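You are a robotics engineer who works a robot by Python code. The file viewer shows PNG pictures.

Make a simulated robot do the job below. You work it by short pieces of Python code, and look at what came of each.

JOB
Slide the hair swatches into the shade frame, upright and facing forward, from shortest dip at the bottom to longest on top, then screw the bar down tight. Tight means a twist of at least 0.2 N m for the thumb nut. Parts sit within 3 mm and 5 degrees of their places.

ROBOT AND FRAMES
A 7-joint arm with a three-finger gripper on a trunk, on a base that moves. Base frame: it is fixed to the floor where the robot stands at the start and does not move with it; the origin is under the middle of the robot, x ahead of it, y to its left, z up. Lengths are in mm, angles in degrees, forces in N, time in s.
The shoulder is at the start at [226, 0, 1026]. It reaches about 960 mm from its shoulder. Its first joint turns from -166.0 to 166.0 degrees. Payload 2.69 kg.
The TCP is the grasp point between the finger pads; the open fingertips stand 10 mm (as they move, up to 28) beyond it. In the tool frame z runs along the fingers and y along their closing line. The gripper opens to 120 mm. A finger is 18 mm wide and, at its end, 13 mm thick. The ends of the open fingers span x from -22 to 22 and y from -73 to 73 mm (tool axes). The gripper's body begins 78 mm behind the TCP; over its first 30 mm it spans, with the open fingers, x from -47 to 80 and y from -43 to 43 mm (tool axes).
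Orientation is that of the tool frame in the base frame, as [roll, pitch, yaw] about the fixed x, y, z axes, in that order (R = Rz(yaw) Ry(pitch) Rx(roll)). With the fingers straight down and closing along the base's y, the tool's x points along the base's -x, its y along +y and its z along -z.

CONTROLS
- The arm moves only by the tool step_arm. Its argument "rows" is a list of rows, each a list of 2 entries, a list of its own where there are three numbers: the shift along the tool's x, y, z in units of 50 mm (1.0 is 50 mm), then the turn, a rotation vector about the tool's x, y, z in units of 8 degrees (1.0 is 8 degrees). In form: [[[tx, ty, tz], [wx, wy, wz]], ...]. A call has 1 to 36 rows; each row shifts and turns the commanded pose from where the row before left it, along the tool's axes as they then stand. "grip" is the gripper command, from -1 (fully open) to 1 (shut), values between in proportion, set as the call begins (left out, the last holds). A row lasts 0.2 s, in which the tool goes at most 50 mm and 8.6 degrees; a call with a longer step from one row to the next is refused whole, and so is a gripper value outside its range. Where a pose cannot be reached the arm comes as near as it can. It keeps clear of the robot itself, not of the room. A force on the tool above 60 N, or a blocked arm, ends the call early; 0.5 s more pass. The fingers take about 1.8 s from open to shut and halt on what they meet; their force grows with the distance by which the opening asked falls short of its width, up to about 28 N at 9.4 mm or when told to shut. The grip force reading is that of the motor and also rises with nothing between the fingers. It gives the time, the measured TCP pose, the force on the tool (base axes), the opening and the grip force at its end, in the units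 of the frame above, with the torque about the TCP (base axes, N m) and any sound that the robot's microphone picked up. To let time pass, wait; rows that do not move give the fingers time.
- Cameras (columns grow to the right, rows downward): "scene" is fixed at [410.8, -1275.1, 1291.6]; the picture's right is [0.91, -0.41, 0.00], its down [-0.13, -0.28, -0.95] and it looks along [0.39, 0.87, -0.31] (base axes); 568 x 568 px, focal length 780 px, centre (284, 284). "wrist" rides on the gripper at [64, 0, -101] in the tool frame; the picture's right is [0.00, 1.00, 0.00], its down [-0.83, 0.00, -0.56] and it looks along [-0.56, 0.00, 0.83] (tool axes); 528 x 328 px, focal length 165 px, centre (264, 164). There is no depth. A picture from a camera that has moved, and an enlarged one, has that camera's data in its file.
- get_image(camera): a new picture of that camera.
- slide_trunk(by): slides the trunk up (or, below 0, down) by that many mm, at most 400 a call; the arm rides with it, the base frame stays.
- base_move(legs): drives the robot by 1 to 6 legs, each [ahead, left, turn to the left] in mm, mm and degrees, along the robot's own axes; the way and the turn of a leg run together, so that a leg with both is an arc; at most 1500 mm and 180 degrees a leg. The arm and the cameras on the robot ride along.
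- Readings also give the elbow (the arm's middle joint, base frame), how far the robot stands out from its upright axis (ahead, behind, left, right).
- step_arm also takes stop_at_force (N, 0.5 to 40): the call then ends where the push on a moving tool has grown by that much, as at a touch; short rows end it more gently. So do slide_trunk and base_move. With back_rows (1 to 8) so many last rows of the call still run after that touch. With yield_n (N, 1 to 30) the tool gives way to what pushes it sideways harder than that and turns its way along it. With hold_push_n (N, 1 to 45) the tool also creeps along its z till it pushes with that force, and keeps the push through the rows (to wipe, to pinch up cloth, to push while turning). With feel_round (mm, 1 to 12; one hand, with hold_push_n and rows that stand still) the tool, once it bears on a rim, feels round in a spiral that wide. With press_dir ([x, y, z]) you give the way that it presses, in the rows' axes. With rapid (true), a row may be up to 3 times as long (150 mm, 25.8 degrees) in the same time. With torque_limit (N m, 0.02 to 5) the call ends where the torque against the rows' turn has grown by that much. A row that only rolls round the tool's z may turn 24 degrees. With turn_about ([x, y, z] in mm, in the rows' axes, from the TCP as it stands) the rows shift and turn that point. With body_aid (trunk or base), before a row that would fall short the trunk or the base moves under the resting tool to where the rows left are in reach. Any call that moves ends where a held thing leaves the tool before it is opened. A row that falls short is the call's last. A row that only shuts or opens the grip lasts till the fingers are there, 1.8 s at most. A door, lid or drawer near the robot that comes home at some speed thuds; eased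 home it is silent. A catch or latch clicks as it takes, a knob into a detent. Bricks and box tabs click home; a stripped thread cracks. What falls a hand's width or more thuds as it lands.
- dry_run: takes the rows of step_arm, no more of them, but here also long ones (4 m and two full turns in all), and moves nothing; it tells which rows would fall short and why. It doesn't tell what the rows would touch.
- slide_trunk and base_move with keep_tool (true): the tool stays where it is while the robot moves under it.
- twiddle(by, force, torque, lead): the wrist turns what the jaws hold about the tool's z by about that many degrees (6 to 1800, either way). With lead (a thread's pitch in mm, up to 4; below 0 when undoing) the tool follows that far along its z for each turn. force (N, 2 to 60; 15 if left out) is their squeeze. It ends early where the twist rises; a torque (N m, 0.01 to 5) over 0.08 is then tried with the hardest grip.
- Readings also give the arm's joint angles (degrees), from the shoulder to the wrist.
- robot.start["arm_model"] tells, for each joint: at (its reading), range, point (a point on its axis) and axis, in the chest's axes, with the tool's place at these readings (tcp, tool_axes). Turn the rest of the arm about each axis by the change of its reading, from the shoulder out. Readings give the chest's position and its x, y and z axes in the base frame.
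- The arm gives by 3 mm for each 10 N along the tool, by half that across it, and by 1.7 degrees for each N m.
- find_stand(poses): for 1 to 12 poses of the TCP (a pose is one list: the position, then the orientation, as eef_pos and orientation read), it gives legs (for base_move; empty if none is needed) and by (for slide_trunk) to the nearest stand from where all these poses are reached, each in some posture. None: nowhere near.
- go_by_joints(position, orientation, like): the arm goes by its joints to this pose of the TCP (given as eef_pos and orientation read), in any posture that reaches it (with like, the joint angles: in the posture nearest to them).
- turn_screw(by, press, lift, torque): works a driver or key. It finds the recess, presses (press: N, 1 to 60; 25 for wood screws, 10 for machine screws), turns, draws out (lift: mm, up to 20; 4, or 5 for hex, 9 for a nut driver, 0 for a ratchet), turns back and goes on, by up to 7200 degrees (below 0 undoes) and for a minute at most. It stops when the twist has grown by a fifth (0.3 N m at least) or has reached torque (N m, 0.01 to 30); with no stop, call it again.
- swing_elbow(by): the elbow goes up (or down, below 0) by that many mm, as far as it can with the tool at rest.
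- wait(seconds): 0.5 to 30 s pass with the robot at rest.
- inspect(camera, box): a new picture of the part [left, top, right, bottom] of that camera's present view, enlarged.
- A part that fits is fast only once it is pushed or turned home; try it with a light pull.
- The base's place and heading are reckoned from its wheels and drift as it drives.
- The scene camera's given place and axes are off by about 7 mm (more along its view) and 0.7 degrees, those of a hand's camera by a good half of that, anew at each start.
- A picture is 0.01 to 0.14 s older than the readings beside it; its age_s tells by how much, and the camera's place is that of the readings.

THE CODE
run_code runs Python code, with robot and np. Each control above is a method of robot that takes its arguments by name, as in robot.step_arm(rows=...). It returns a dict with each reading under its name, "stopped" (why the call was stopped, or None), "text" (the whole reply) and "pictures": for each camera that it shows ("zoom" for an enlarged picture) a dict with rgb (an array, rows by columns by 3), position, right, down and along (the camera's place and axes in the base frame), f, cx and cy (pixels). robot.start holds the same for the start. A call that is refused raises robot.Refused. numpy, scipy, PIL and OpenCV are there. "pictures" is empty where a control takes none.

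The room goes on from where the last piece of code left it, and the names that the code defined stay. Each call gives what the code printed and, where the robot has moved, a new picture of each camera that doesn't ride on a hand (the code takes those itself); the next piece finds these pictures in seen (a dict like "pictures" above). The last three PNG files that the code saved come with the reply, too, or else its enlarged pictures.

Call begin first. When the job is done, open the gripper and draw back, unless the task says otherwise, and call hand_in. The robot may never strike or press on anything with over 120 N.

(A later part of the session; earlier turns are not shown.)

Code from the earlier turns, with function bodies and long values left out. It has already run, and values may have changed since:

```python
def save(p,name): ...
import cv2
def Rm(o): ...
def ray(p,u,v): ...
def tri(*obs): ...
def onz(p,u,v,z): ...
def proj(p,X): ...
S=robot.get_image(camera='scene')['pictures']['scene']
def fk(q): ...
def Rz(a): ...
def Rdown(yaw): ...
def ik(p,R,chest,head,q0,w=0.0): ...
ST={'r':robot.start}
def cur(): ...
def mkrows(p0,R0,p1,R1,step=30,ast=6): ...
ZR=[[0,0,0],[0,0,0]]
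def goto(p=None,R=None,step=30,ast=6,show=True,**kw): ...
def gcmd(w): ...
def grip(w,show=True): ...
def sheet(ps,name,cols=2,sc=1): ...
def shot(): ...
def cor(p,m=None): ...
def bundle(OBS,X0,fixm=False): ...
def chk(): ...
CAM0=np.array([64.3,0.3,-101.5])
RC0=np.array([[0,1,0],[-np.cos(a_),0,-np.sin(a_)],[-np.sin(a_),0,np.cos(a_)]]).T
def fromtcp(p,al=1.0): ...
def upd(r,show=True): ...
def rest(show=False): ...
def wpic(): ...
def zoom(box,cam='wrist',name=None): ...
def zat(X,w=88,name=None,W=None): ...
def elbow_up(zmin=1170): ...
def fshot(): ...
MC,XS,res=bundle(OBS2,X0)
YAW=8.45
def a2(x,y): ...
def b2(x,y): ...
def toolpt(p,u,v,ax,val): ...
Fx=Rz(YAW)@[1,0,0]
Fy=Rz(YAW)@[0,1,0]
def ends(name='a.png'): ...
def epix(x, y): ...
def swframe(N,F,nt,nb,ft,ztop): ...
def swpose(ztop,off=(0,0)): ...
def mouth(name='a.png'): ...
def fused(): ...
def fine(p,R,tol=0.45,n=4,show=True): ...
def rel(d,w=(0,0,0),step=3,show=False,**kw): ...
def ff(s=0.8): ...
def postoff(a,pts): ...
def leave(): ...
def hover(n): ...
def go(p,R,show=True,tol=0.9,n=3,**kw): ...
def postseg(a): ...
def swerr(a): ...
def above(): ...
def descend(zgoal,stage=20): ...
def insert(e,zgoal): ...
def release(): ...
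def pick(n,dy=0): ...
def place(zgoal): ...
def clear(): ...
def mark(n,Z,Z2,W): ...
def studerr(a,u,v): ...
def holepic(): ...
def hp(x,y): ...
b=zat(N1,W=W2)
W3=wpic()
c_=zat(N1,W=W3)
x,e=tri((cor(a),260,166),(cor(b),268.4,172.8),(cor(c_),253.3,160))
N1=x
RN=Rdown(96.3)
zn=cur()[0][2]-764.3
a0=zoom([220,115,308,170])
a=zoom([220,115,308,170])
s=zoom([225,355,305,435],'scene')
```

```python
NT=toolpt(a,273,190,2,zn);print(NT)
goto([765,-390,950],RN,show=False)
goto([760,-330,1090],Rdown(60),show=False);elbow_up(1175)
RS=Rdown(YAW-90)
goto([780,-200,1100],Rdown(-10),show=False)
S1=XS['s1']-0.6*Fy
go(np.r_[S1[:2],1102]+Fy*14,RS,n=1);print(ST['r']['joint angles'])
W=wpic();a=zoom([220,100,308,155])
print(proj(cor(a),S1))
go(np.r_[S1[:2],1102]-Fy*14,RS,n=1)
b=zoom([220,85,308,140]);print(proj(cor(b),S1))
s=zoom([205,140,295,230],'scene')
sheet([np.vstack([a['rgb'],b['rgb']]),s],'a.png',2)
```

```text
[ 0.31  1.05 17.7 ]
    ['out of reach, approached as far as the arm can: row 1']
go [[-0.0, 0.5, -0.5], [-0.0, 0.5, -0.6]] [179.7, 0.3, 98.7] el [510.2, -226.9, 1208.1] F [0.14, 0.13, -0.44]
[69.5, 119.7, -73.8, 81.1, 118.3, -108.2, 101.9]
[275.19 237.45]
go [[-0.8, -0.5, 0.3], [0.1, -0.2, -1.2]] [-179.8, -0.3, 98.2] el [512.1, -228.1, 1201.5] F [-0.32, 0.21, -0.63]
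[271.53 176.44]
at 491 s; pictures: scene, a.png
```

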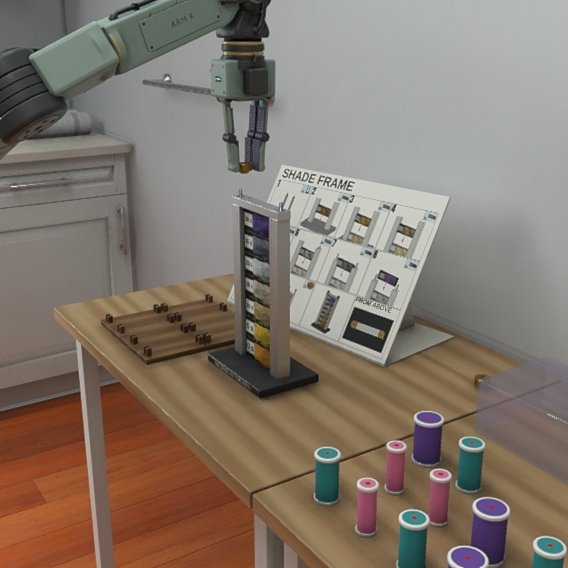

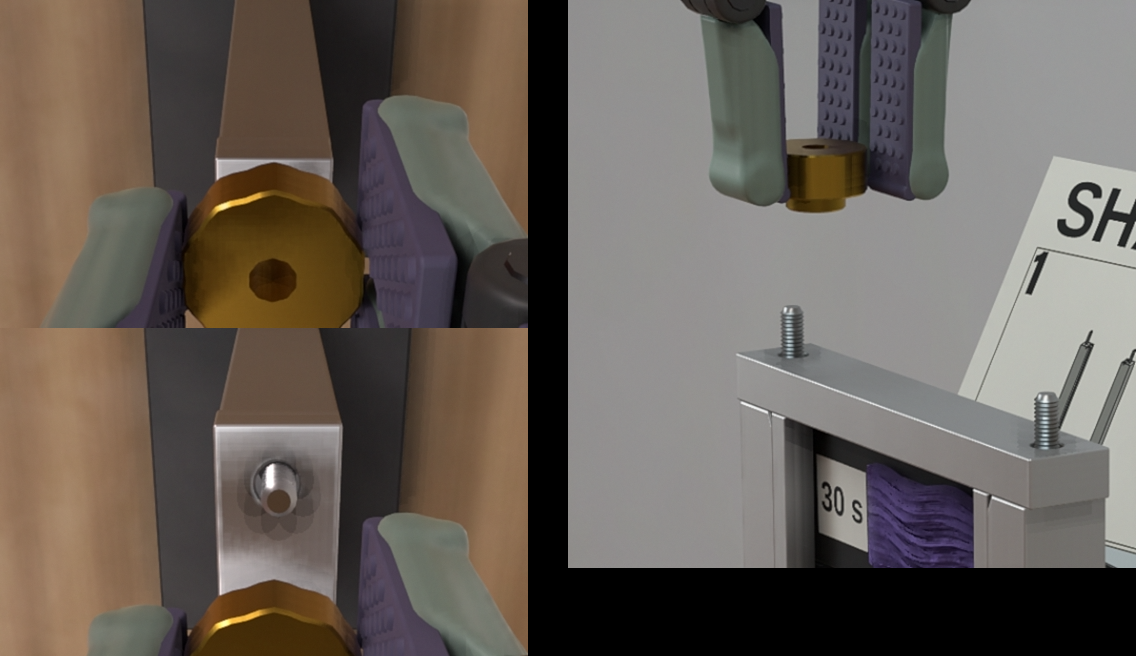

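```python
def tpt(p,u,v,z):
    q=dict(p);q['position']=CAM0;q['right'],q['down'],q['along']=RC0.T
    o,d=ray(cor(q),u,v);return o+d*(z-o[2])/d[2]
def tonz(p,u,v,z):
    t,R=p['tcp'];x=tpt(p,u,v,0);y=tpt(p,u,v,50);x=t+R@x;y=t+R@y
    return x+(y-x)*(z-x[2])/(y[2]-x[2])
NT=tpt(a,273,280,zn);print(NT)
ZBAR=1031.0
st=tonz(b,279,172,1043.2);e1=tonz(b,215,98,ZBAR);e2=tonz(b,341,98,ZBAR);print(st,S1,np.linalg.norm(e1-e2))
DE=st-(e1+e2)/2;print(DE@Fx,DE@Fy)
tgt=(st+S1)/2
go(np.r_[tgt[:2],1043.2+32+10]-RS@(NT*[1,1,0]),RS,n=1,step=8)
rel([0,0,1043.2+32+3.5-cur()[0][2]]);rest(True)
def nutpic(box=[205,140,295,230]):
    a=zoom([220,100,308,155]);s=zoom(box,'scene')
    sheet([cv2.resize(a['rgb'][20:304,130:414],None,fx=2,fy=2,interpolation=cv2.INTER_CUBIC),s],'a.png',2);return a
def nuterr(a,c1,c2):
    e1=tonz(a,130+c1[0]/2,20+c1[1]/2,ZBAR);e2=tonz(a,130+c2[0]/2,20+c2[1]/2,ZBAR);st=(e1+e2)/2+DE
    t,R=a['tcp'];n=t+R@(NT+[0,0,14.3]);e=n-st
    print('width',np.linalg.norm(e1-e2),'nut-stud',e@Fx,e@Fy,'gap',n[2]-1043.2);return e*[1,1,0]
a=nutpic()
```

```text
[ 0.08  0.63 17.7 ]
[ 839.71 -147.78 1043.2 ] [ 838.52 -148.86 1043.04] 21.38531160618935
0.18848359397735592 -8.963246410616287
go [[1.8, 1.7, 1.9], [0.7, -0.3, -0.8]] [179.9, 0.5, 98.7] el [508.5, -232.3, 1201.9] F [0.1, 0.38, -0.39]
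t 495.3 p [836.2, -147.9, 1079.8] o [179.9, 0.5, 98.7] F [0.3, -0.3, -0.9] M [-0.04, 0.0, 0.0] w 24.8 ff 27.6 el [507.1, -235.2, 1195.0] stop None
    ['mean force: [0.12, 0.17, -0.47]']
at 495 s; pictures: scene, a.png
```

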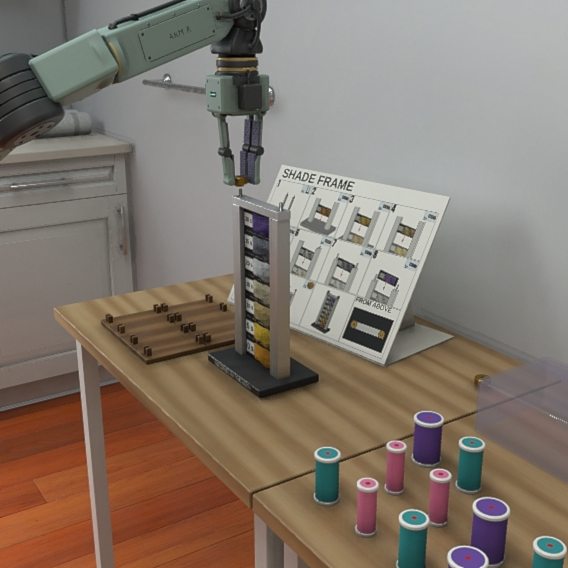

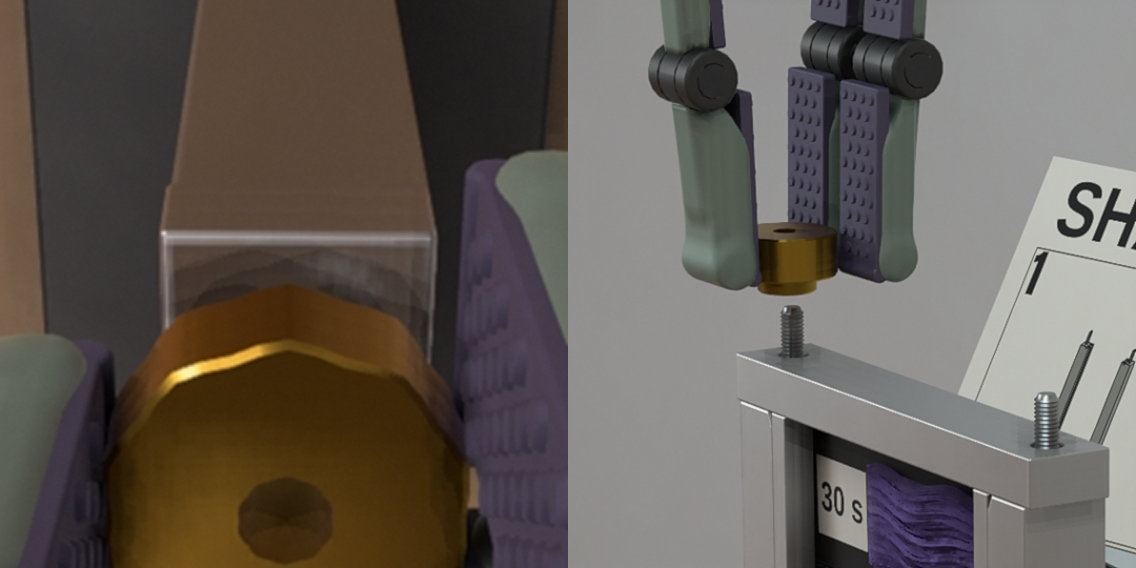

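```python
e=nuterr(a,(161,232),(437,233))
r=rel(-e*0.9+[0,0,-2.5]);rest(True)
a=nutpic()
```

```text
width 21.738359770075498 nut-stud -1.139255661807403 -0.11294919161180023 gap 4.601633957309559
t 496.4 p [837.8, -148.6, 1077.5] o [179.9, 0.5, 98.7] F [-0.3, -0.2, 0.2] M [-0.01, 0.02, 0.02] w 24.8 ff 27.8 el [510.0, -237.1, 1195.7] stop None
    ['mean force: [0.07, -0.07, -0.56]']
at 496 s; pictures: scene, a.png
```

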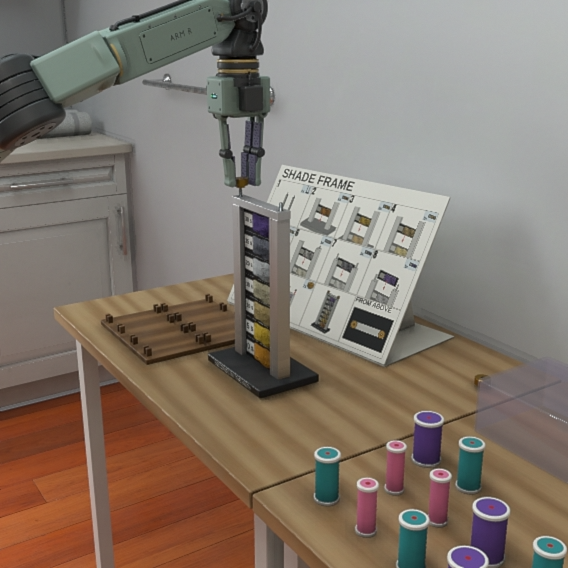

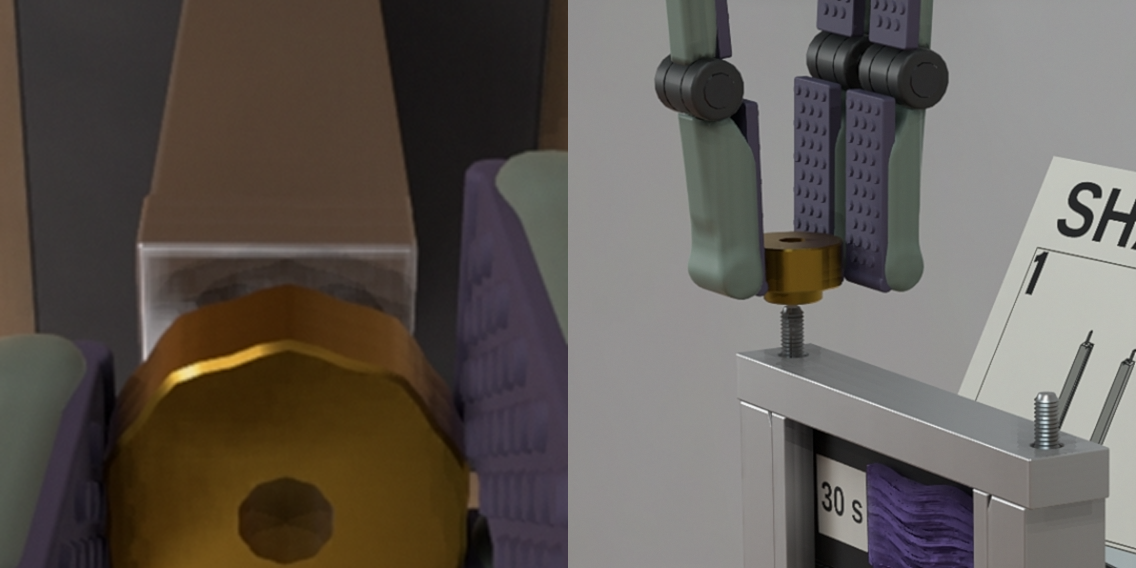

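```python
e=nuterr(a,(138,244),(417,245))
r=rel(-e*0.5+[0,0,-8],step=1,stop_at_force=3,show=True);F=ff()
a=nutpic()
```

```text
width 21.716719333267545 nut-stud 0.5470490164144022 0.024877134386182304 gap 2.3016339573096047
t 497.6 p [840.2, -147.3, 1074.2] o [-180.0, 0.5, 98.7] F [-0.5, -0.1, 0.7] M [0.01, 0.01, 0.0] w 24.8 ff 27.7 el [510.1, -236.0, 1196.4] stop stopped in row 4: the force on the tool changed by as much as was asked; the commanded pose now lies on the row's line, as far along as the tool got
    ["stopped in row 4: the force on the tool changed by as much as was asked; the commanded pose now lies on the row's line, as far along as the tool got"]
p [840.3, -147.3, 1074.2] o [-180.0, 0.5, 98.7] Fframe [-0.34  0.16  0.04] M [0.02, -0.01, -0.01]
at 498 s; pictures: scene, a.png
```

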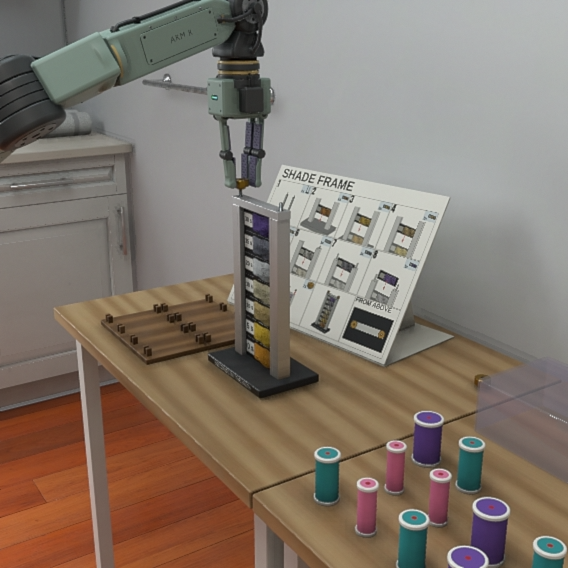

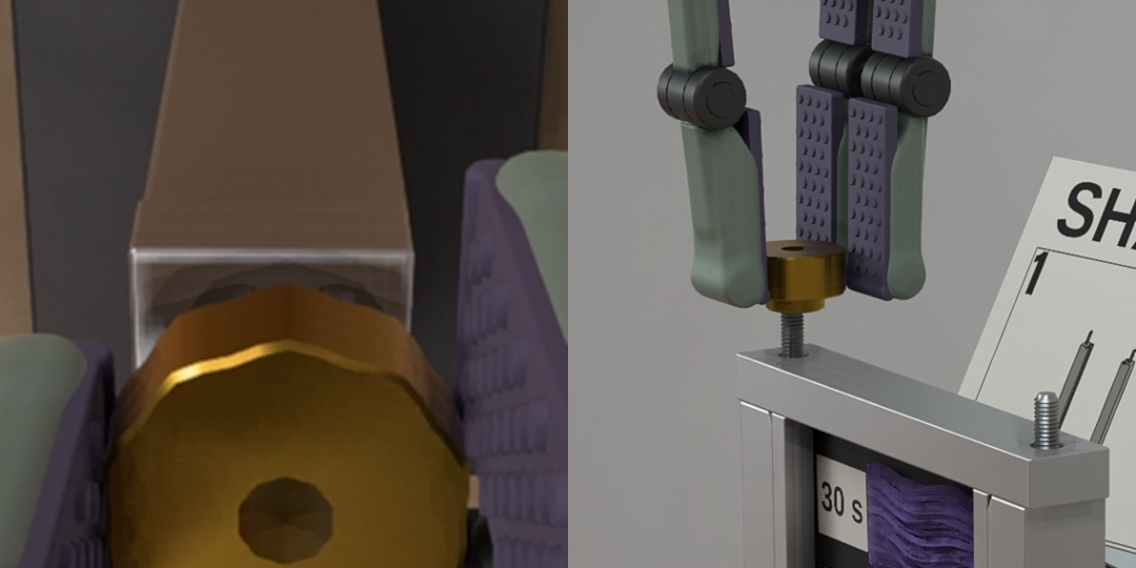

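```python
e=nuterr(a,(131,249),(414,251))
p0,R0=cur()
rows=mkrows(p0,R0,p0-e*0.9,R0,0.3,3)+[ZR]*5
r=upd(robot.step_arm(rows=rows,hold_push_n=3));F=ff()
a=nutpic()
```

```text
width 21.571514689389417 nut-stud 0.941985302629454 -0.7573346180231646 gap -0.9995138175008833
t 500.5 p [839.1, -148.6, 1067.4] o [-179.9, 0.3, 98.7] F [1.0, -1.0, 1.1] M [-0.02, 0.01, -0.02] w 24.8 ff 28.0 el [507.3, -237.1, 1194.0] stop None
    ['mean force: [-0.35, -0.34, -0.29]']
p [839.1, -148.6, 1067.4] o [179.9, 0.4, 98.7] Fframe [-0.03 -1.11  0.27] M [-0.02, -0.02, 0.01]
at 501 s; pictures: scene, a.png
```

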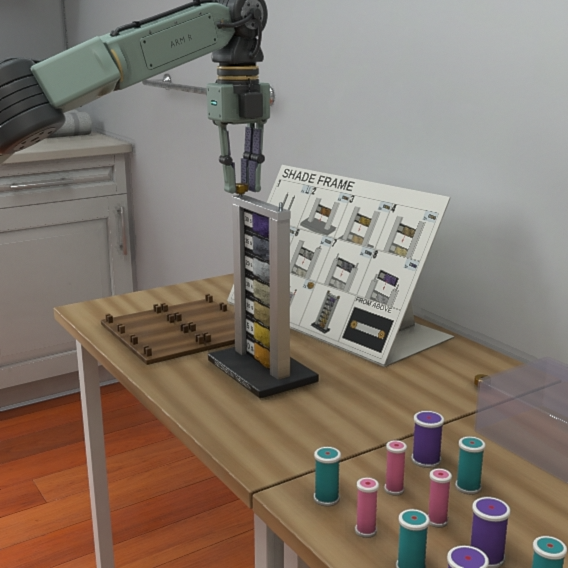

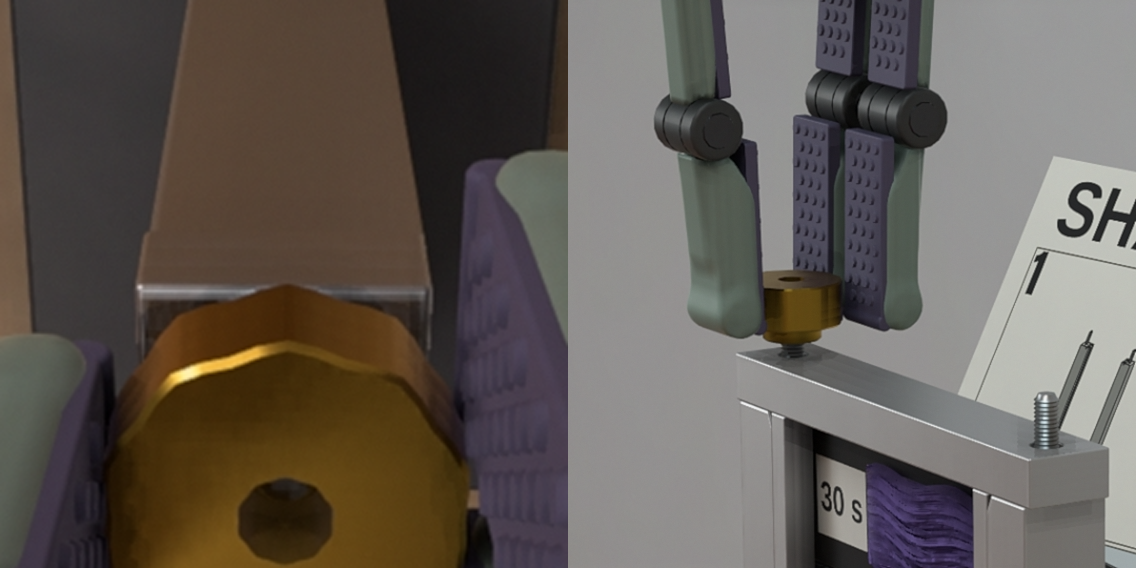

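```python
r=upd(robot.step_arm(rows=[ZR]*8,hold_push_n=3));F=ff()
a=nutpic([215,165,275,225])
```

```text
t 503.1 p [839.1, -148.6, 1067.4] o [179.9, 0.3, 98.7] F [1.7, -1.1, 2.3] M [0.03, 0.07, -0.02] w 24.8 ff 27.4 el [507.9, -240.8, 1191.0] stop None
    ['mean force: [0.52, -0.83, 2.94]']
p [839.2, -148.6, 1067.4] o [-180.0, 0.3, 98.7] Fframe [ 0.69 -1.1   2.66] M [0.01, 0.07, -0.06]
at 504 s; pictures: scene, a.png
```

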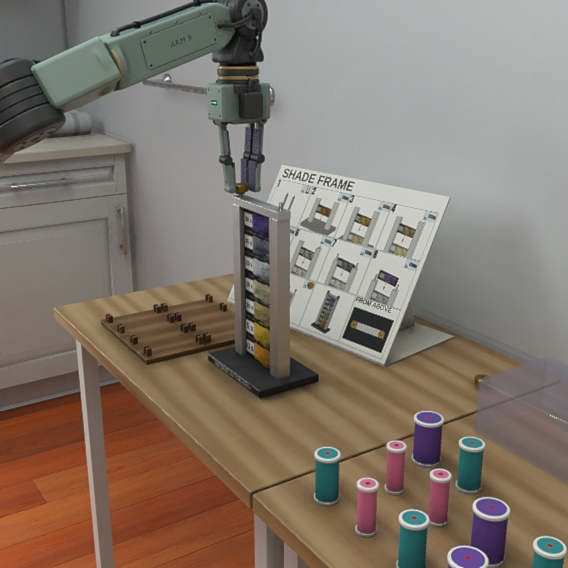

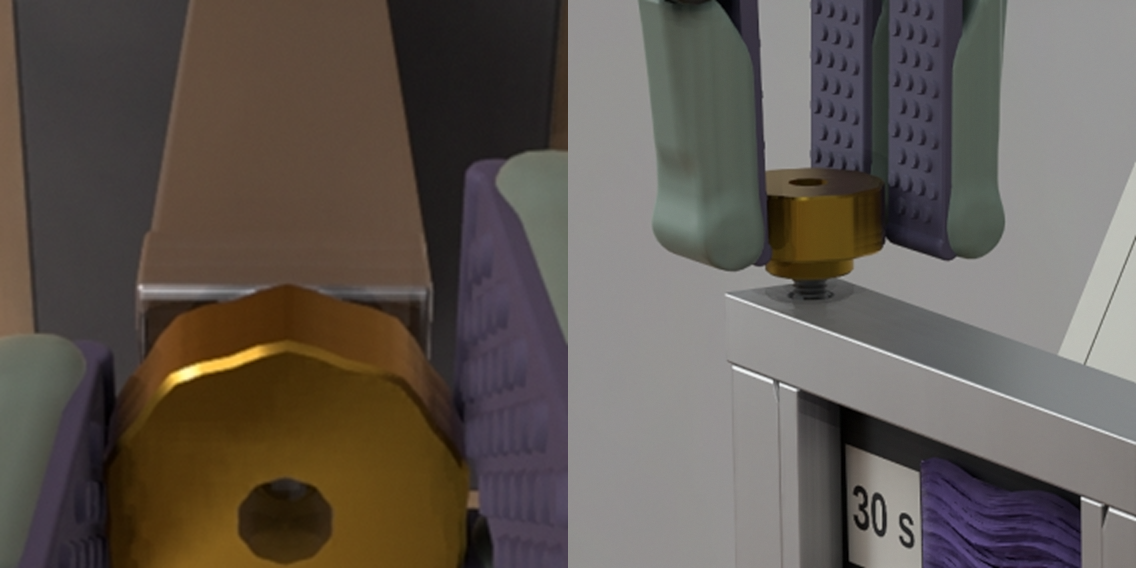

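```python
r=robot.twiddle(by=720,lead=1,force=15);upd(r);print(r['joint angles'])
rest(True)
a=nutpic([215,165,275,225])
```

```text
t 552.7 p [839.0, -147.8, 1066.1] o [-179.7, -0.2, 98.4] F [0.2, 0.4, 0.2] M [-0.01, 0.03, 0.0] w 37.7 ff 0.1 el [531.0, -248.5, 1140.8] stop None
    ['mean force: [-0.15, -0.19, 0.07]', 'fingers rolled: 720.0', 'strokes: 5']
[67.1, 107.3, -65.9, 83.7, 106.5, -115.1, 105.8]
t 553.2 p [839.0, -147.8, 1066.2] o [-179.8, -0.2, 98.4] F [0.5, -0.6, -0.2] M [0.0, -0.01, 0.01] w 37.7 ff 0.1 el [531.0, -248.5, 1140.8] stop None
    ['mean force: [-0.18, 0.13, -0.1]']
at 553 s; pictures: scene, a.png
```

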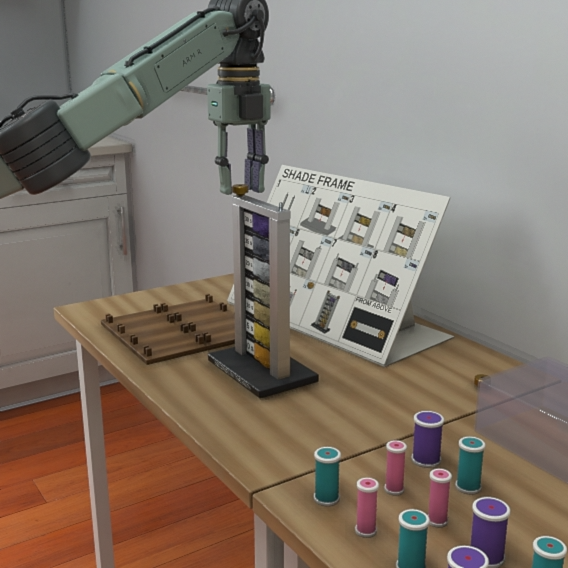

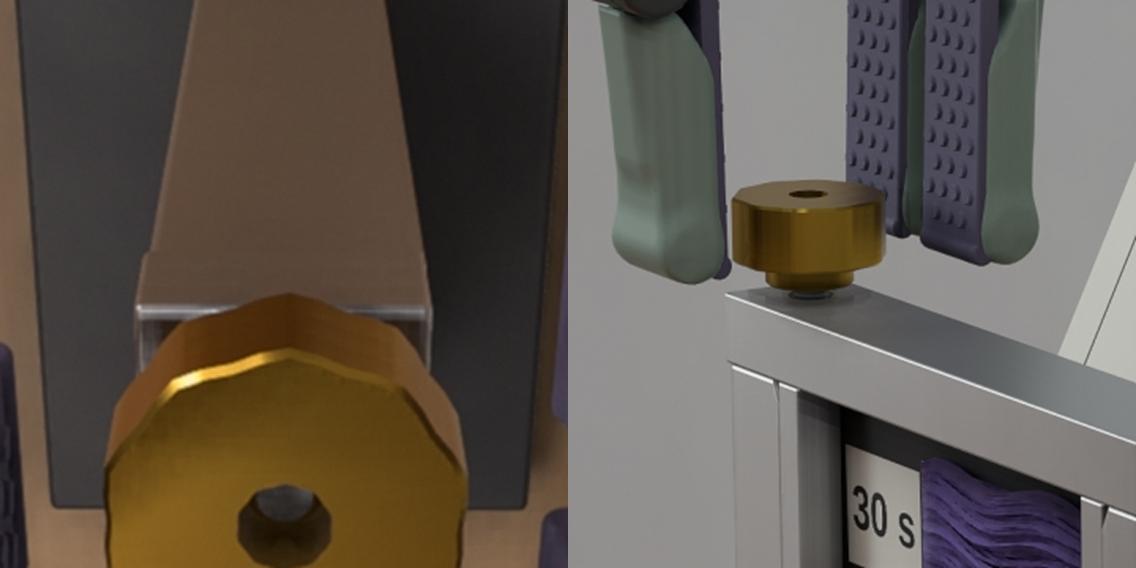

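```python
upd(robot.swing_elbow(by=55));rest(True)
r=robot.twiddle(by=1260,lead=1,force=15,torque=0.28);upd(r);print(r['joint angles'])
rest(True)
a=nutpic([215,165,275,225])
```

```text
t 554.1 p [838.7, -147.6, 1066.4] o [-179.7, -0.2, 98.4] F [-0.6, 0.7, 0.6] M [-0.02, -0.03, 0.0] w 37.7 ff 0.2 el [509.3, -237.8, 1186.8] stop None
t 554.6 p [839.0, -147.8, 1066.1] o [-179.7, -0.3, 98.4] F [-0.1, 0.5, 0.2] M [-0.01, -0.02, -0.01] w 37.7 ff 0.0 el [509.3, -237.8, 1186.8] stop None
    ['mean force: [-0.21, 0.21, -0.15]']
t 623.9 p [838.0, -149.0, 1065.1] o [179.5, -0.3, -138.7] F [-0.4, -0.2, -0.3] M [-0.02, 0.05, 0.03] w 37.7 ff 0.0 el [537.0, -249.2, 1136.6] stop the twist at the wrist rose to the torque asked for
    ['mean force: [-0.01, 0.13, 0.32]', 'fingers rolled: 758.0', 'strokes: 7', 'stopped: the twist at the wrist rose to the torque asked for']
[66.9, 107.0, -65.6, 83.5, 106.2, -115.6, -17.1]
t 624.4 p [838.0, -149.0, 1065.1] o [179.5, -0.3, -138.7] F [0.0, 0.2, -0.1] M [-0.03, -0.01, -0.05] w 37.7 ff 0.1 el [537.0, -249.2, 1136.6] stop None
    ['mean force: [-0.29, 0.22, 0.09]']
at 624 s; pictures: scene, a.png
```

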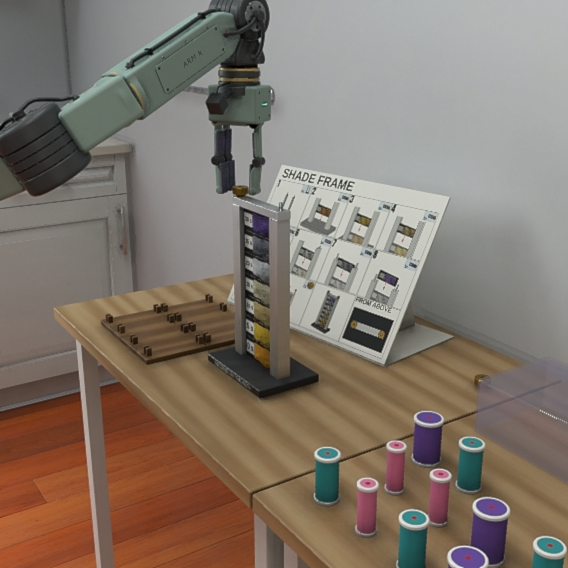

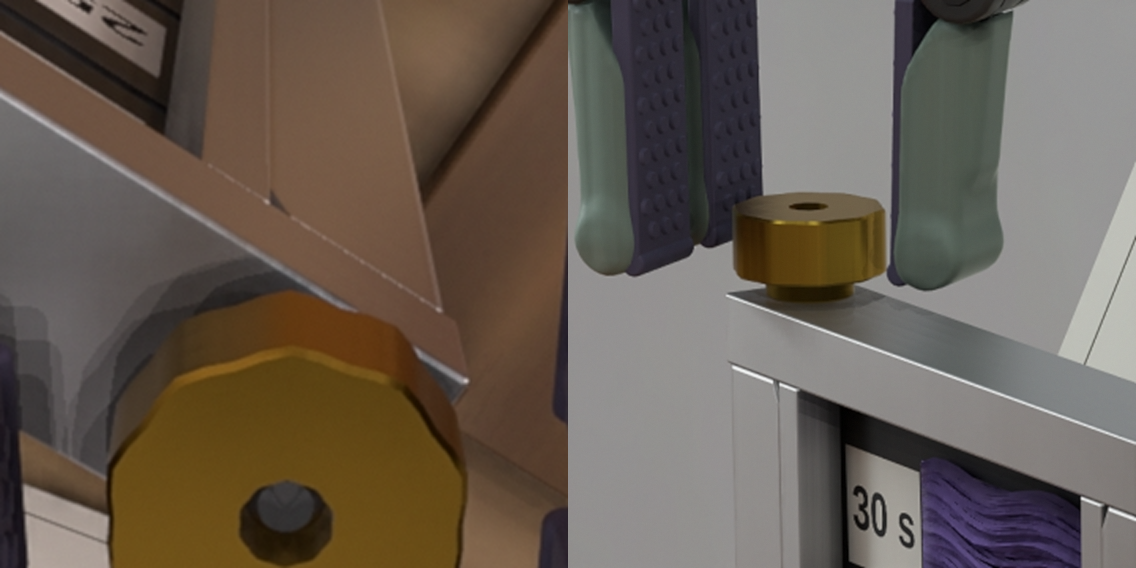

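```python
def mz(n=4):
    m=[]
    for i in range(n):
        rest();m.append(ST['r']['moment'][2])
    return np.mean(m)
def verify(goal=0.25,nmax=14):
    m0=mz();grip(0);m1=mz();print('zero',m0,'gripped',m1)
    y0=ST['r']['orientation'][2];A=zoom([220,115,308,170]);s0=zoom([215,165,305,255],'scene')
    for i in range(nmax):
        upd(robot.step_arm(rows=[[[0,0,0],[0,0,0.3/8]]]*2+[ZR]),False);m=mz(3)-m0
        print(i,'twist',round(m,3),'yaw',round(ST['r']['orientation'][2]-y0,1),'F',ST['r']['mean force'],'w',ST['r']['grip_width'])
        if m>=goal: break
    B=zoom([220,115,308,170]);grip(38,False);s1_=zoom([215,165,305,255],'scene')
    sheet([A,B],'a.png',2);sheet([s0,s1_],'b.png',2)
verify()
```

```text
t 627.2 p [838.0, -149.0, 1065.1] o [179.5, -0.3, -138.7] F [-0.3, 0.8, 0.0] M [-0.02, 0.01, 0.05] w 24.8 ff 25.2 el [537.0, -249.2, 1136.6] stop None
    ['mean force: [-0.12, 0.16, 0.17]']
zero -0.0025 gripped 0.0275
0 twist 0.073 yaw -0.4 F [-0.07, 0.0, 0.19] w 24.8
1 twist 0.106 yaw -1.4 F [3.32, -1.52, 2.64] w 24.8
2 twist 0.086 yaw -1.8 F [-0.02, 0.04, 0.35] w 24.8
3 twist 0.099 yaw -2.4 F [0.26, -0.47, 0.23] w 24.8
4 twist 0.106 yaw -2.8 F [0.02, 0.43, 0.06] w 24.8
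5 twist 0.099 yaw -3.4 F [-0.38, -0.39, 0.21] w 24.8
6 twist 0.079 yaw -4.0 F [0.4, 0.07, 0.19] w 24.8
7 twist 0.096 yaw -4.6 F [-3.12, 0.17, 1.74] w 24.8
8 twist 0.119 yaw -5.2 F [-0.12, 0.35, 0.23] w 24.8
9 twist 0.112 yaw -5.8 F [0.69, -0.94, 0.36] w 24.8
10 twist 0.109 yaw -6.9 F [2.94, -0.95, 0.66] w 24.8
11 twist 0.096 yaw -7.0 F [2.91, -1.14, 0.1] w 24.8
12 twist 0.106 yaw -7.7 F [0.44, -0.32, 0.24] w 24.8
13 twist 0.109 yaw -8.3 F [0.06, -0.86, 0.01] w 24.8
at 661 s; pictures: scene, a.png, b.png
```

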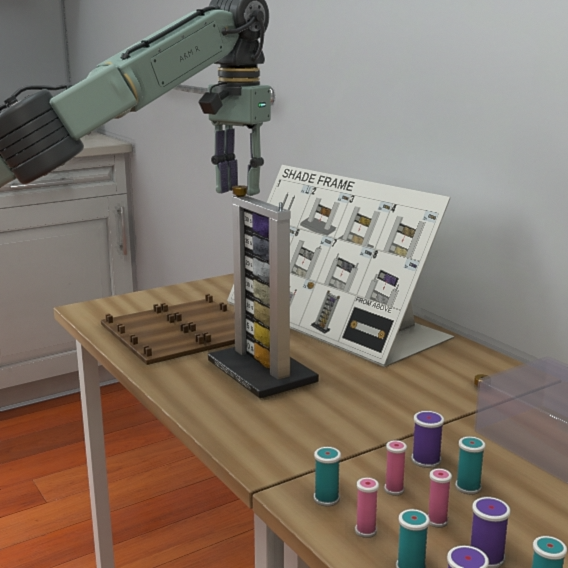

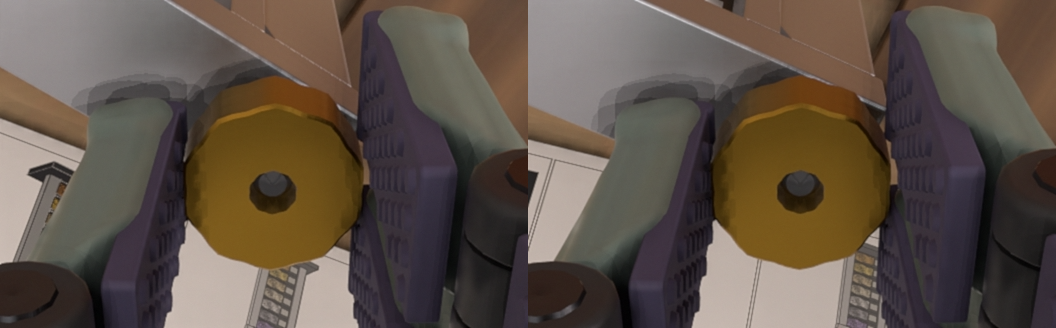

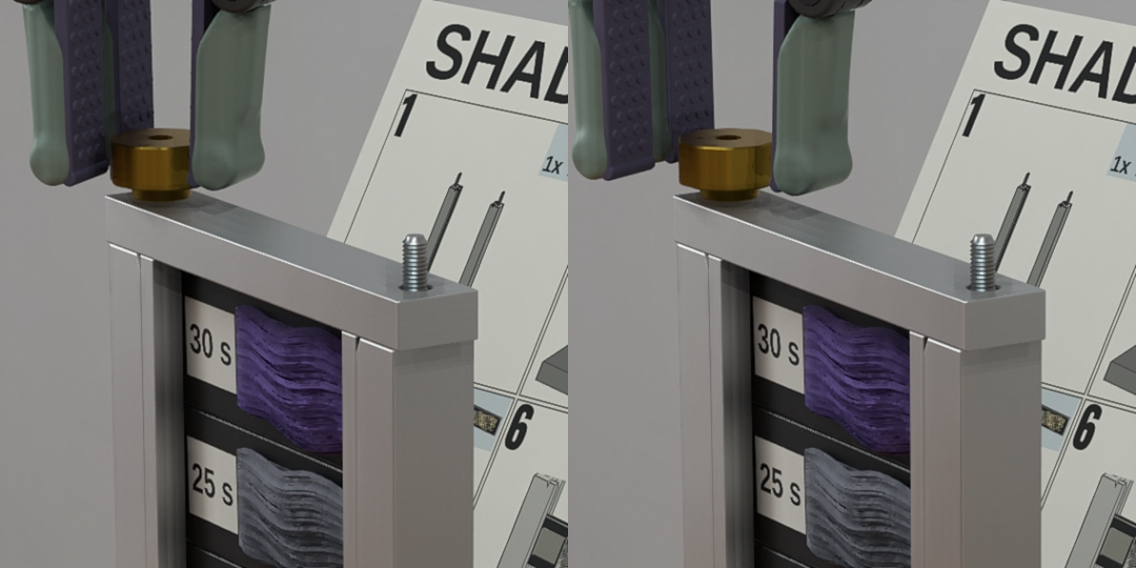

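```python
def tighten(goal=0.27,nmax=14,stepdeg=4):
    m0=mz(3);grip(0,False)
    y0=ST['r']['orientation'][2];A=zoom([220,115,308,170]);s0=zoom([215,165,305,255],'scene')
    for i in range(nmax):
        r=upd(robot.step_arm(rows=[[[0,0,0],[0,0,stepdeg/4/8]]]*4,torque_limit=0.45),False);md=r['moment'][2];m=mz(3)-m0
        print(i,'twist end',md,'rest',round(m,3),'yaw',round((ST['r']['orientation'][2]-y0+180)%360-180,1),'F',ST['r']['mean force'],'w',ST['r']['grip_width'])
        if m>=goal or r['stopped']: break
    B=zoom([220,115,308,170]);s1_=zoom([215,165,305,255],'scene')
    sheet([A,B],'a.png',2);sheet([s0,s1_],'b.png',2)
elbow_up(1170);rest(True)
tighten()
```

```text
t 663.0 p [839.4, -148.4, 1065.0] o [179.6, -0.3, -147.3] F [0.3, 0.1, -0.5] M [-0.02, -0.04, -0.03] w 37.8 ff 0.1 el [504.7, -228.1, 1206.7] stop None
    ['mean force: [-0.1, -0.41, 0.38]']
0 twist end 0.3 rest 0.097 yaw -3.7 F [1.35, 2.06, 0.27] w 24.9
1 twist end 0.24 rest 0.1 yaw -7.7 F [3.01, -0.61, 0.16] w 24.9
2 twist end 0.28 rest 0.103 yaw -11.7 F [0.41, 0.2, -0.31] w 24.9
3 twist end 0.2 rest 0.087 yaw -15.6 F [3.07, -1.52, -0.1] w 24.9
4 twist end 0.22 rest 0.107 yaw -19.7 F [-0.08, -0.13, 0.36] w 24.9
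5 twist end 0.22 rest 0.083 yaw -23.5 F [0.22, 0.02, -0.06] w 24.9
6 twist end 0.23 rest 0.097 yaw -27.5 F [1.8, -1.39, 0.23] w 24.9
7 twist end 0.2 rest 0.093 yaw -31.6 F [2.73, -1.64, 0.29] w 24.9
8 twist end 0.09 rest 0.1 yaw -35.6 F [-0.5, 0.02, -0.39] w 24.9
9 twist end 0.22 rest 0.073 yaw -39.7 F [-0.82, 0.16, -0.02] w 24.9
10 twist end 0.19 rest 0.077 yaw -43.5 F [-0.92, 0.58, -2.45] w 24.9
11 twist end 0.2 rest 0.123 yaw -47.8 F [-1.7, 0.61, -2.75] w 24.9
12 twist end 0.12 rest 0.077 yaw -51.9 F [0.46, 0.22, 0.3] w 24.9
13 twist end 0.27 rest 0.113 yaw -55.6 F [-2.28, 3.25, 0.51] w 24.9
at 704 s; pictures: scene, a.png, b.png
```

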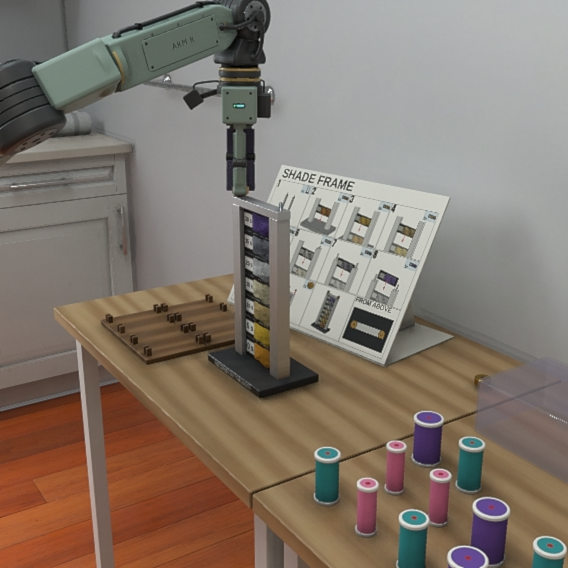

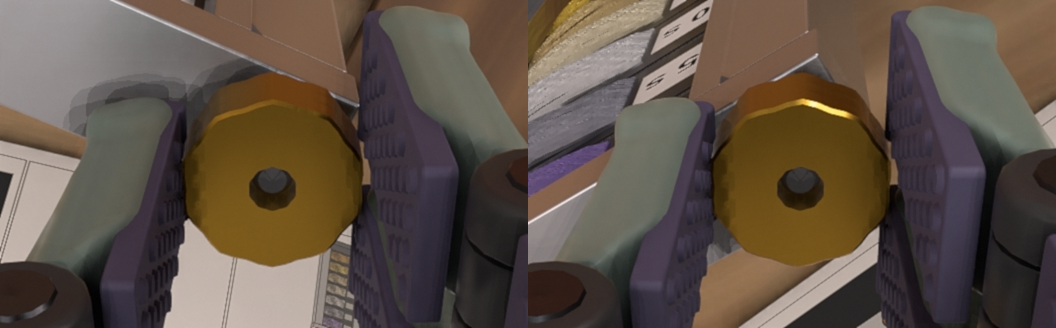

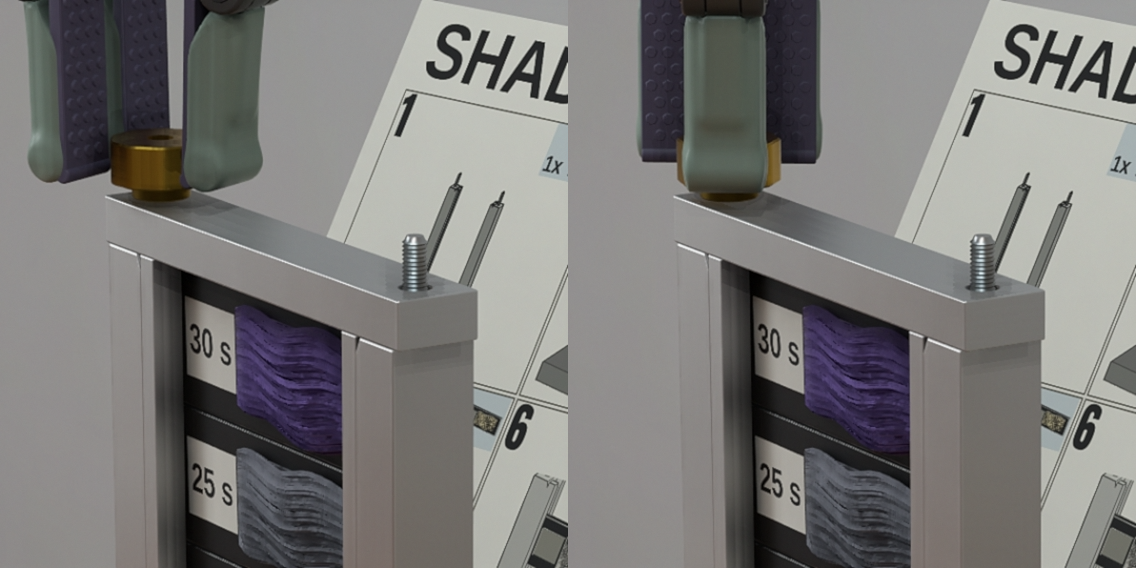

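```python
def tc(n=8):
    o=[]
    for i in range(n):
        rest();o.append(ST['r']['moment'][2])
    print(ST['r']['time'],o,'yaw',ST['r']['orientation'][2],'q7',ST['r']['joint angles'][6])
tc(10)
r=upd(robot.step_arm(rows=[[[0,0,0],[0,0,1.0/8]]]));tc(10)
print(r['text'])
```

```text
708.8 [0.1, 0.1, 0.1, 0.11, 0.08, 0.08, 0.07, 0.11, 0.05, 0.1] yaw 157.1 q7 42.8
t 709.3 p [837.6, -148.2, 1066.0] o [179.8, -0.6, 156.4] F [0.7, 2.4, 0.1] M [0.0, -0.01, 0.28] w 24.9 ff 27.5 el [508.2, -235.4, 1190.6] stop None
714.4 [0.14, 0.11, 0.1, 0.11, 0.09, 0.07, 0.09, 0.05, 0.12, 0.06] yaw 156.0 q7 44.0
time: 709.3
eef_pos: [837.6, -148.2, 1066.0]
orientation: [179.8, -0.6, 156.4]
contact_force: [0.7, 2.4, 0.1]
moment: [0.0, -0.01, 0.28]
grip_width: 24.9
finger_force: 27.5
joint angles: [70.7, 117.0, -76.0, 83.6, 116.7, -105.6, 43.6]
elbow: [508.2, -235.4, 1190.6]
joints allow a turn about the tool's z of: [20.0, -220.0]
trunk travel left (down, up): [-596.0, 17.0]
robot x, y, heading: [143.6, 53.9, 0.5]
stands out: [745.0, 306.0, 306.0, 360.0]
chest position: [269.5, 52.2, 1018.0]
chest axes: [[1.0, 0.0014, 0.0], [-0.0014, 1.0, -0.0002], [0.0, 0.0002, 1.0]]
at 714 s; pictures: scene
```

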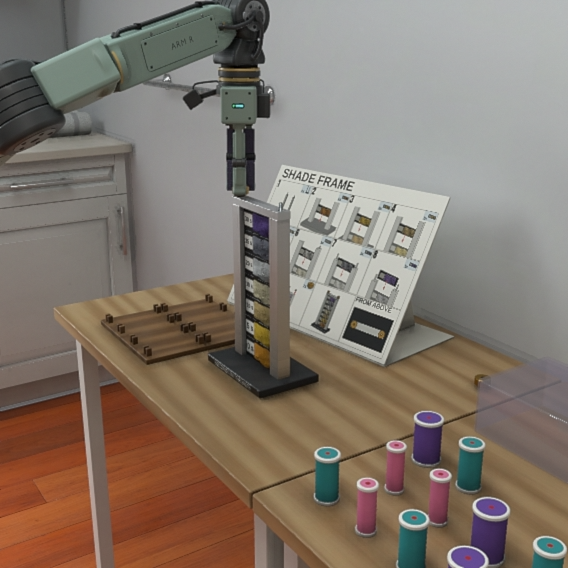

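```python
def turn(deg,rate,lim=None,n=3):
    k=int(round(abs(deg)/(rate*0.2)));k=min(max(k,1),36);y0=ST['r']['orientation'][2];m0=ST['r']['moment'][2]
    kw={} if lim is None else {'torque_limit':lim}
    r=robot.step_arm(rows=[[[0,0,0],[0,0,deg/k/8]]]*k,**kw);ST['r']=r;md=r['moment'][2];st=r['stopped']
    ex=[l for l in r['text'].split('\n') if 'sound' in l or 'heard' in l or 'crack' in l]
    o=[]
    for i in range(n): rest();o.append(ST['r']['moment'][2])
    print('turn',deg,'at',rate,'lim',lim,'from',m0,'end',md,'rest',o,'turned',round(-((ST['r']['orientation'][2]-y0+180)%360-180),1),st and st[:70],ex)
turn(-3,5);turn(-3,5)
turn(2,5)
turn(3,1,0.15)
turn(3,5,0.15)
```

```text
turn -3 at 5 lim None from 0.06 end -0.16 rest [-0.05, -0.03, -0.08] turned -2.7 None []
turn -3 at 5 lim None from -0.08 end -0.2 rest [-0.07, -0.05, -0.07] turned -2.7 None []
turn 2 at 5 lim None from -0.07 end 0.21 rest [0.13, 0.11, 0.07] turned 1.5 None []
turn 3 at 1 lim 0.15 from 0.07 end 0.15 rest [0.14, 0.12, 0.1] turned 3.0 None []
turn 3 at 5 lim 0.15 from 0.1 end -0.12 rest [-0.04, -0.03, -0.06] turned 0.3 stopped in row 3: the torque grew by the amount asked; the commanded p []
at 730 s; pictures: scene
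```

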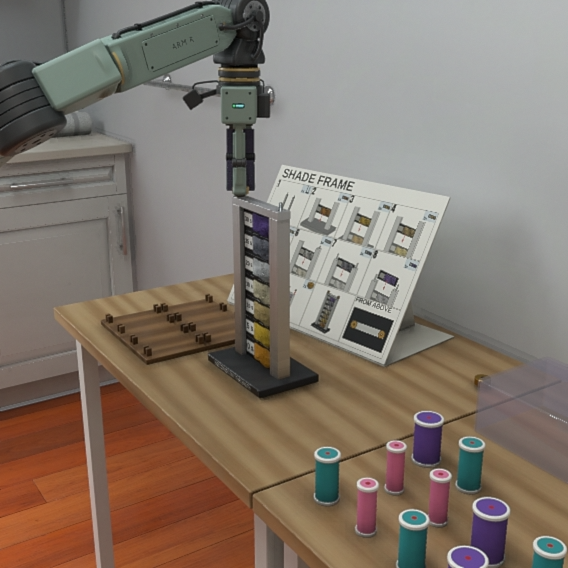

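```python
grip(40);rest()
p,R=cur();goto([p[0],p[1],1098],R,show=False);elbow_up(1175)
sN=zoom([215,165,275,225],'scene')
goto([720,-160,1095],Rdown(0),show=False);rest(True)
r=upd(robot.base_move(legs=[[132,-312,0]]));print(r['robot x, y, heading'],r['chest position'])
rest(True)
W=wpic();sheet([sN,W],'a.png',2)
```

```text
t 730.6 p [837.6, -148.3, 1066.0] o [179.9, -0.5, 156.6] F [-0.4, -0.4, 0.2] M [0.0, 0.01, 0.01] w 40.0 ff 0.0 el [506.6, -238.6, 1189.2] stop None
    ['mean force: [-0.11, 0.08, -0.06]']
t 733.9 p [720.1, -158.0, 1096.0] o [-179.9, 0.2, -180.0] F [-0.9, 0.0, 0.4] M [0.0, 0.01, 0.03] w 40.0 ff 0.1 el [412.5, -274.2, 1175.7] stop None
    ['mean force: [-0.5, -0.08, -0.23]']
t 736.9 p [850.0, -459.0, 1096.1] o [-180.0, 0.1, -179.7] F [-0.7, 0.6, 0.3] M [0.01, -0.05, 0.02] w 40.0 ff 0.0 el [542.8, -576.8, 1174.4] stop None
[267.0, -253.0, 0.3] [396.5, -253.3, 1025.5]
t 737.4 p [849.6, -460.3, 1096.3] o [-180.0, 0.1, -179.7] F [-0.2, 0.0, -1.2] M [-0.03, 0.0, 0.0] w 40.0 ff 0.1 el [542.8, -576.8, 1174.4] stop None
    ['mean force: [0.22, 0.09, -0.11]']
at 737 s; pictures: scene, a.png
```

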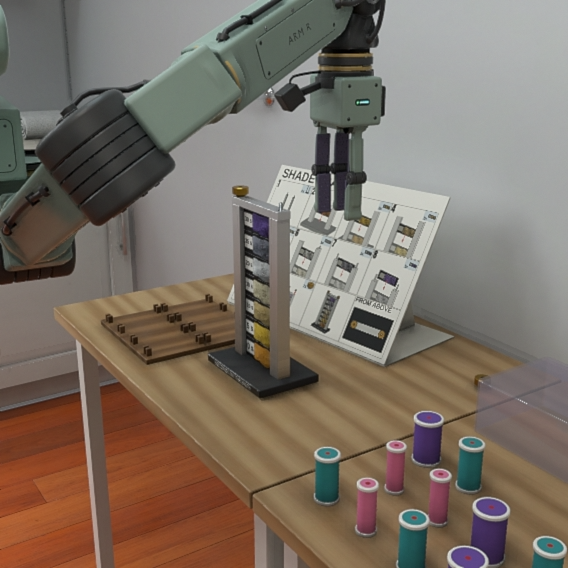

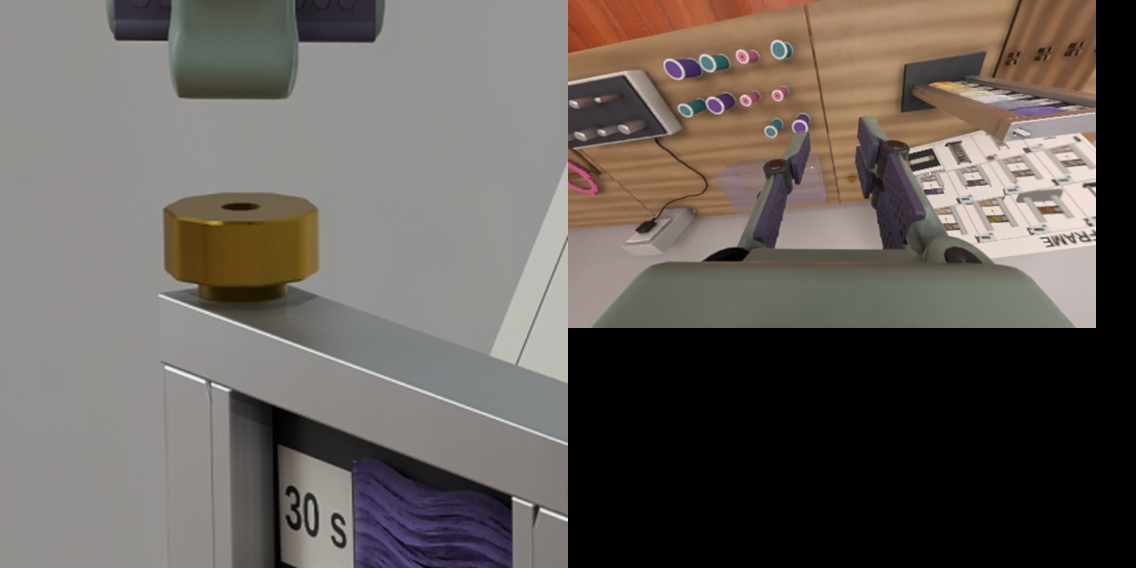

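```python
print(onz(S,475.5,431,762))
p,R=cur()
print(robot.dry_run(rows=mkrows(p,R,np.array([1060,-400,950.]),Rdown(0),100,30)+mkrows(np.array([1060,-400,950.]),Rdown(0),np.array([1142,-396,780.]),Rdown(0),50,30))['text'])
goto([1000,-410,1020],Rdown(0),show=False)
go([1090,-400,900],Rdown(0),n=0);print(ST['r']['joint angles'])
N2=np.array([1141,-397,764.3])
W=wpic();a=zat(N2,W=W)
sheet([a,W],'a.png',2)
```

```text
[1049.37 -495.78  762.  ]
every row is in reach
go [[0.8, -0.4, -0.8]] [-179.9, 0.0, 179.8] el [744.1, -508.6, 1095.1] F [-0.23, -0.06, 0.09]
[51.7, 99.9, -86.7, 73.5, 98.6, -96.0, 23.2]
at 741 s; pictures: scene, a.png
```

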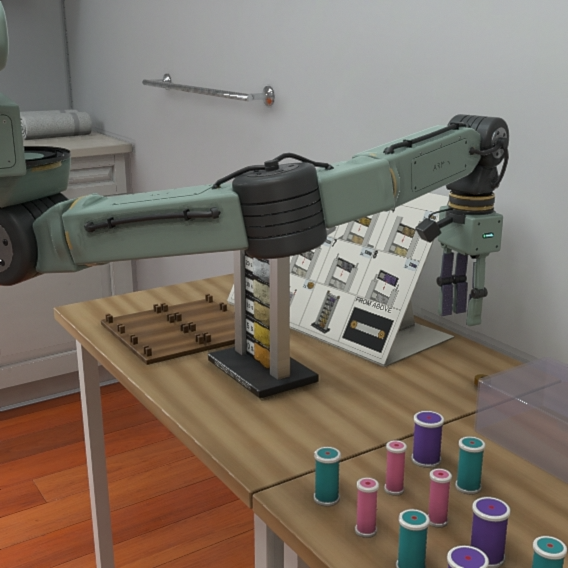

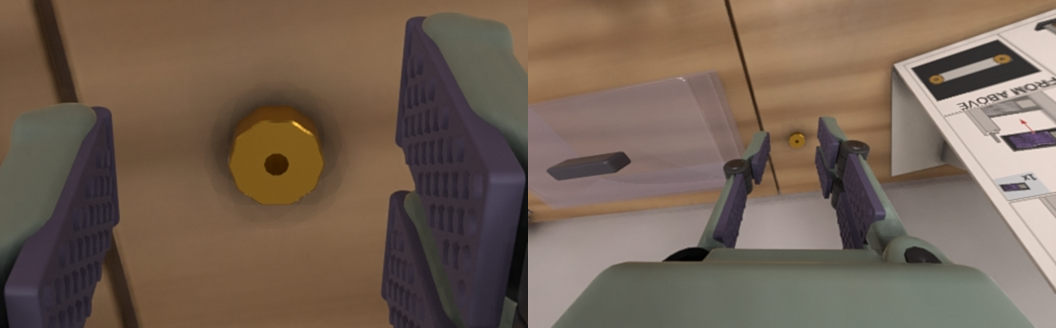

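```python
N2=onz(cor(a),276,164,764.3);print(N2)
go([N2[0],N2[1],825],Rdown(18),n=1,step=20)
W=wpic();a=zat(N2,W=W)
sheet([a,W],'a.png',2,1.5)
```

```text
[1140.57 -394.41  764.3 ]
go [[-1.1, -1.7, 0.0], [0.1, 0.2, 0.7]] [-179.9, 0.0, -162.1] el [786.0, -466.9, 1053.1] F [-0.16, 0.16, -0.08]
at 744 s; pictures: scene, a.png
```

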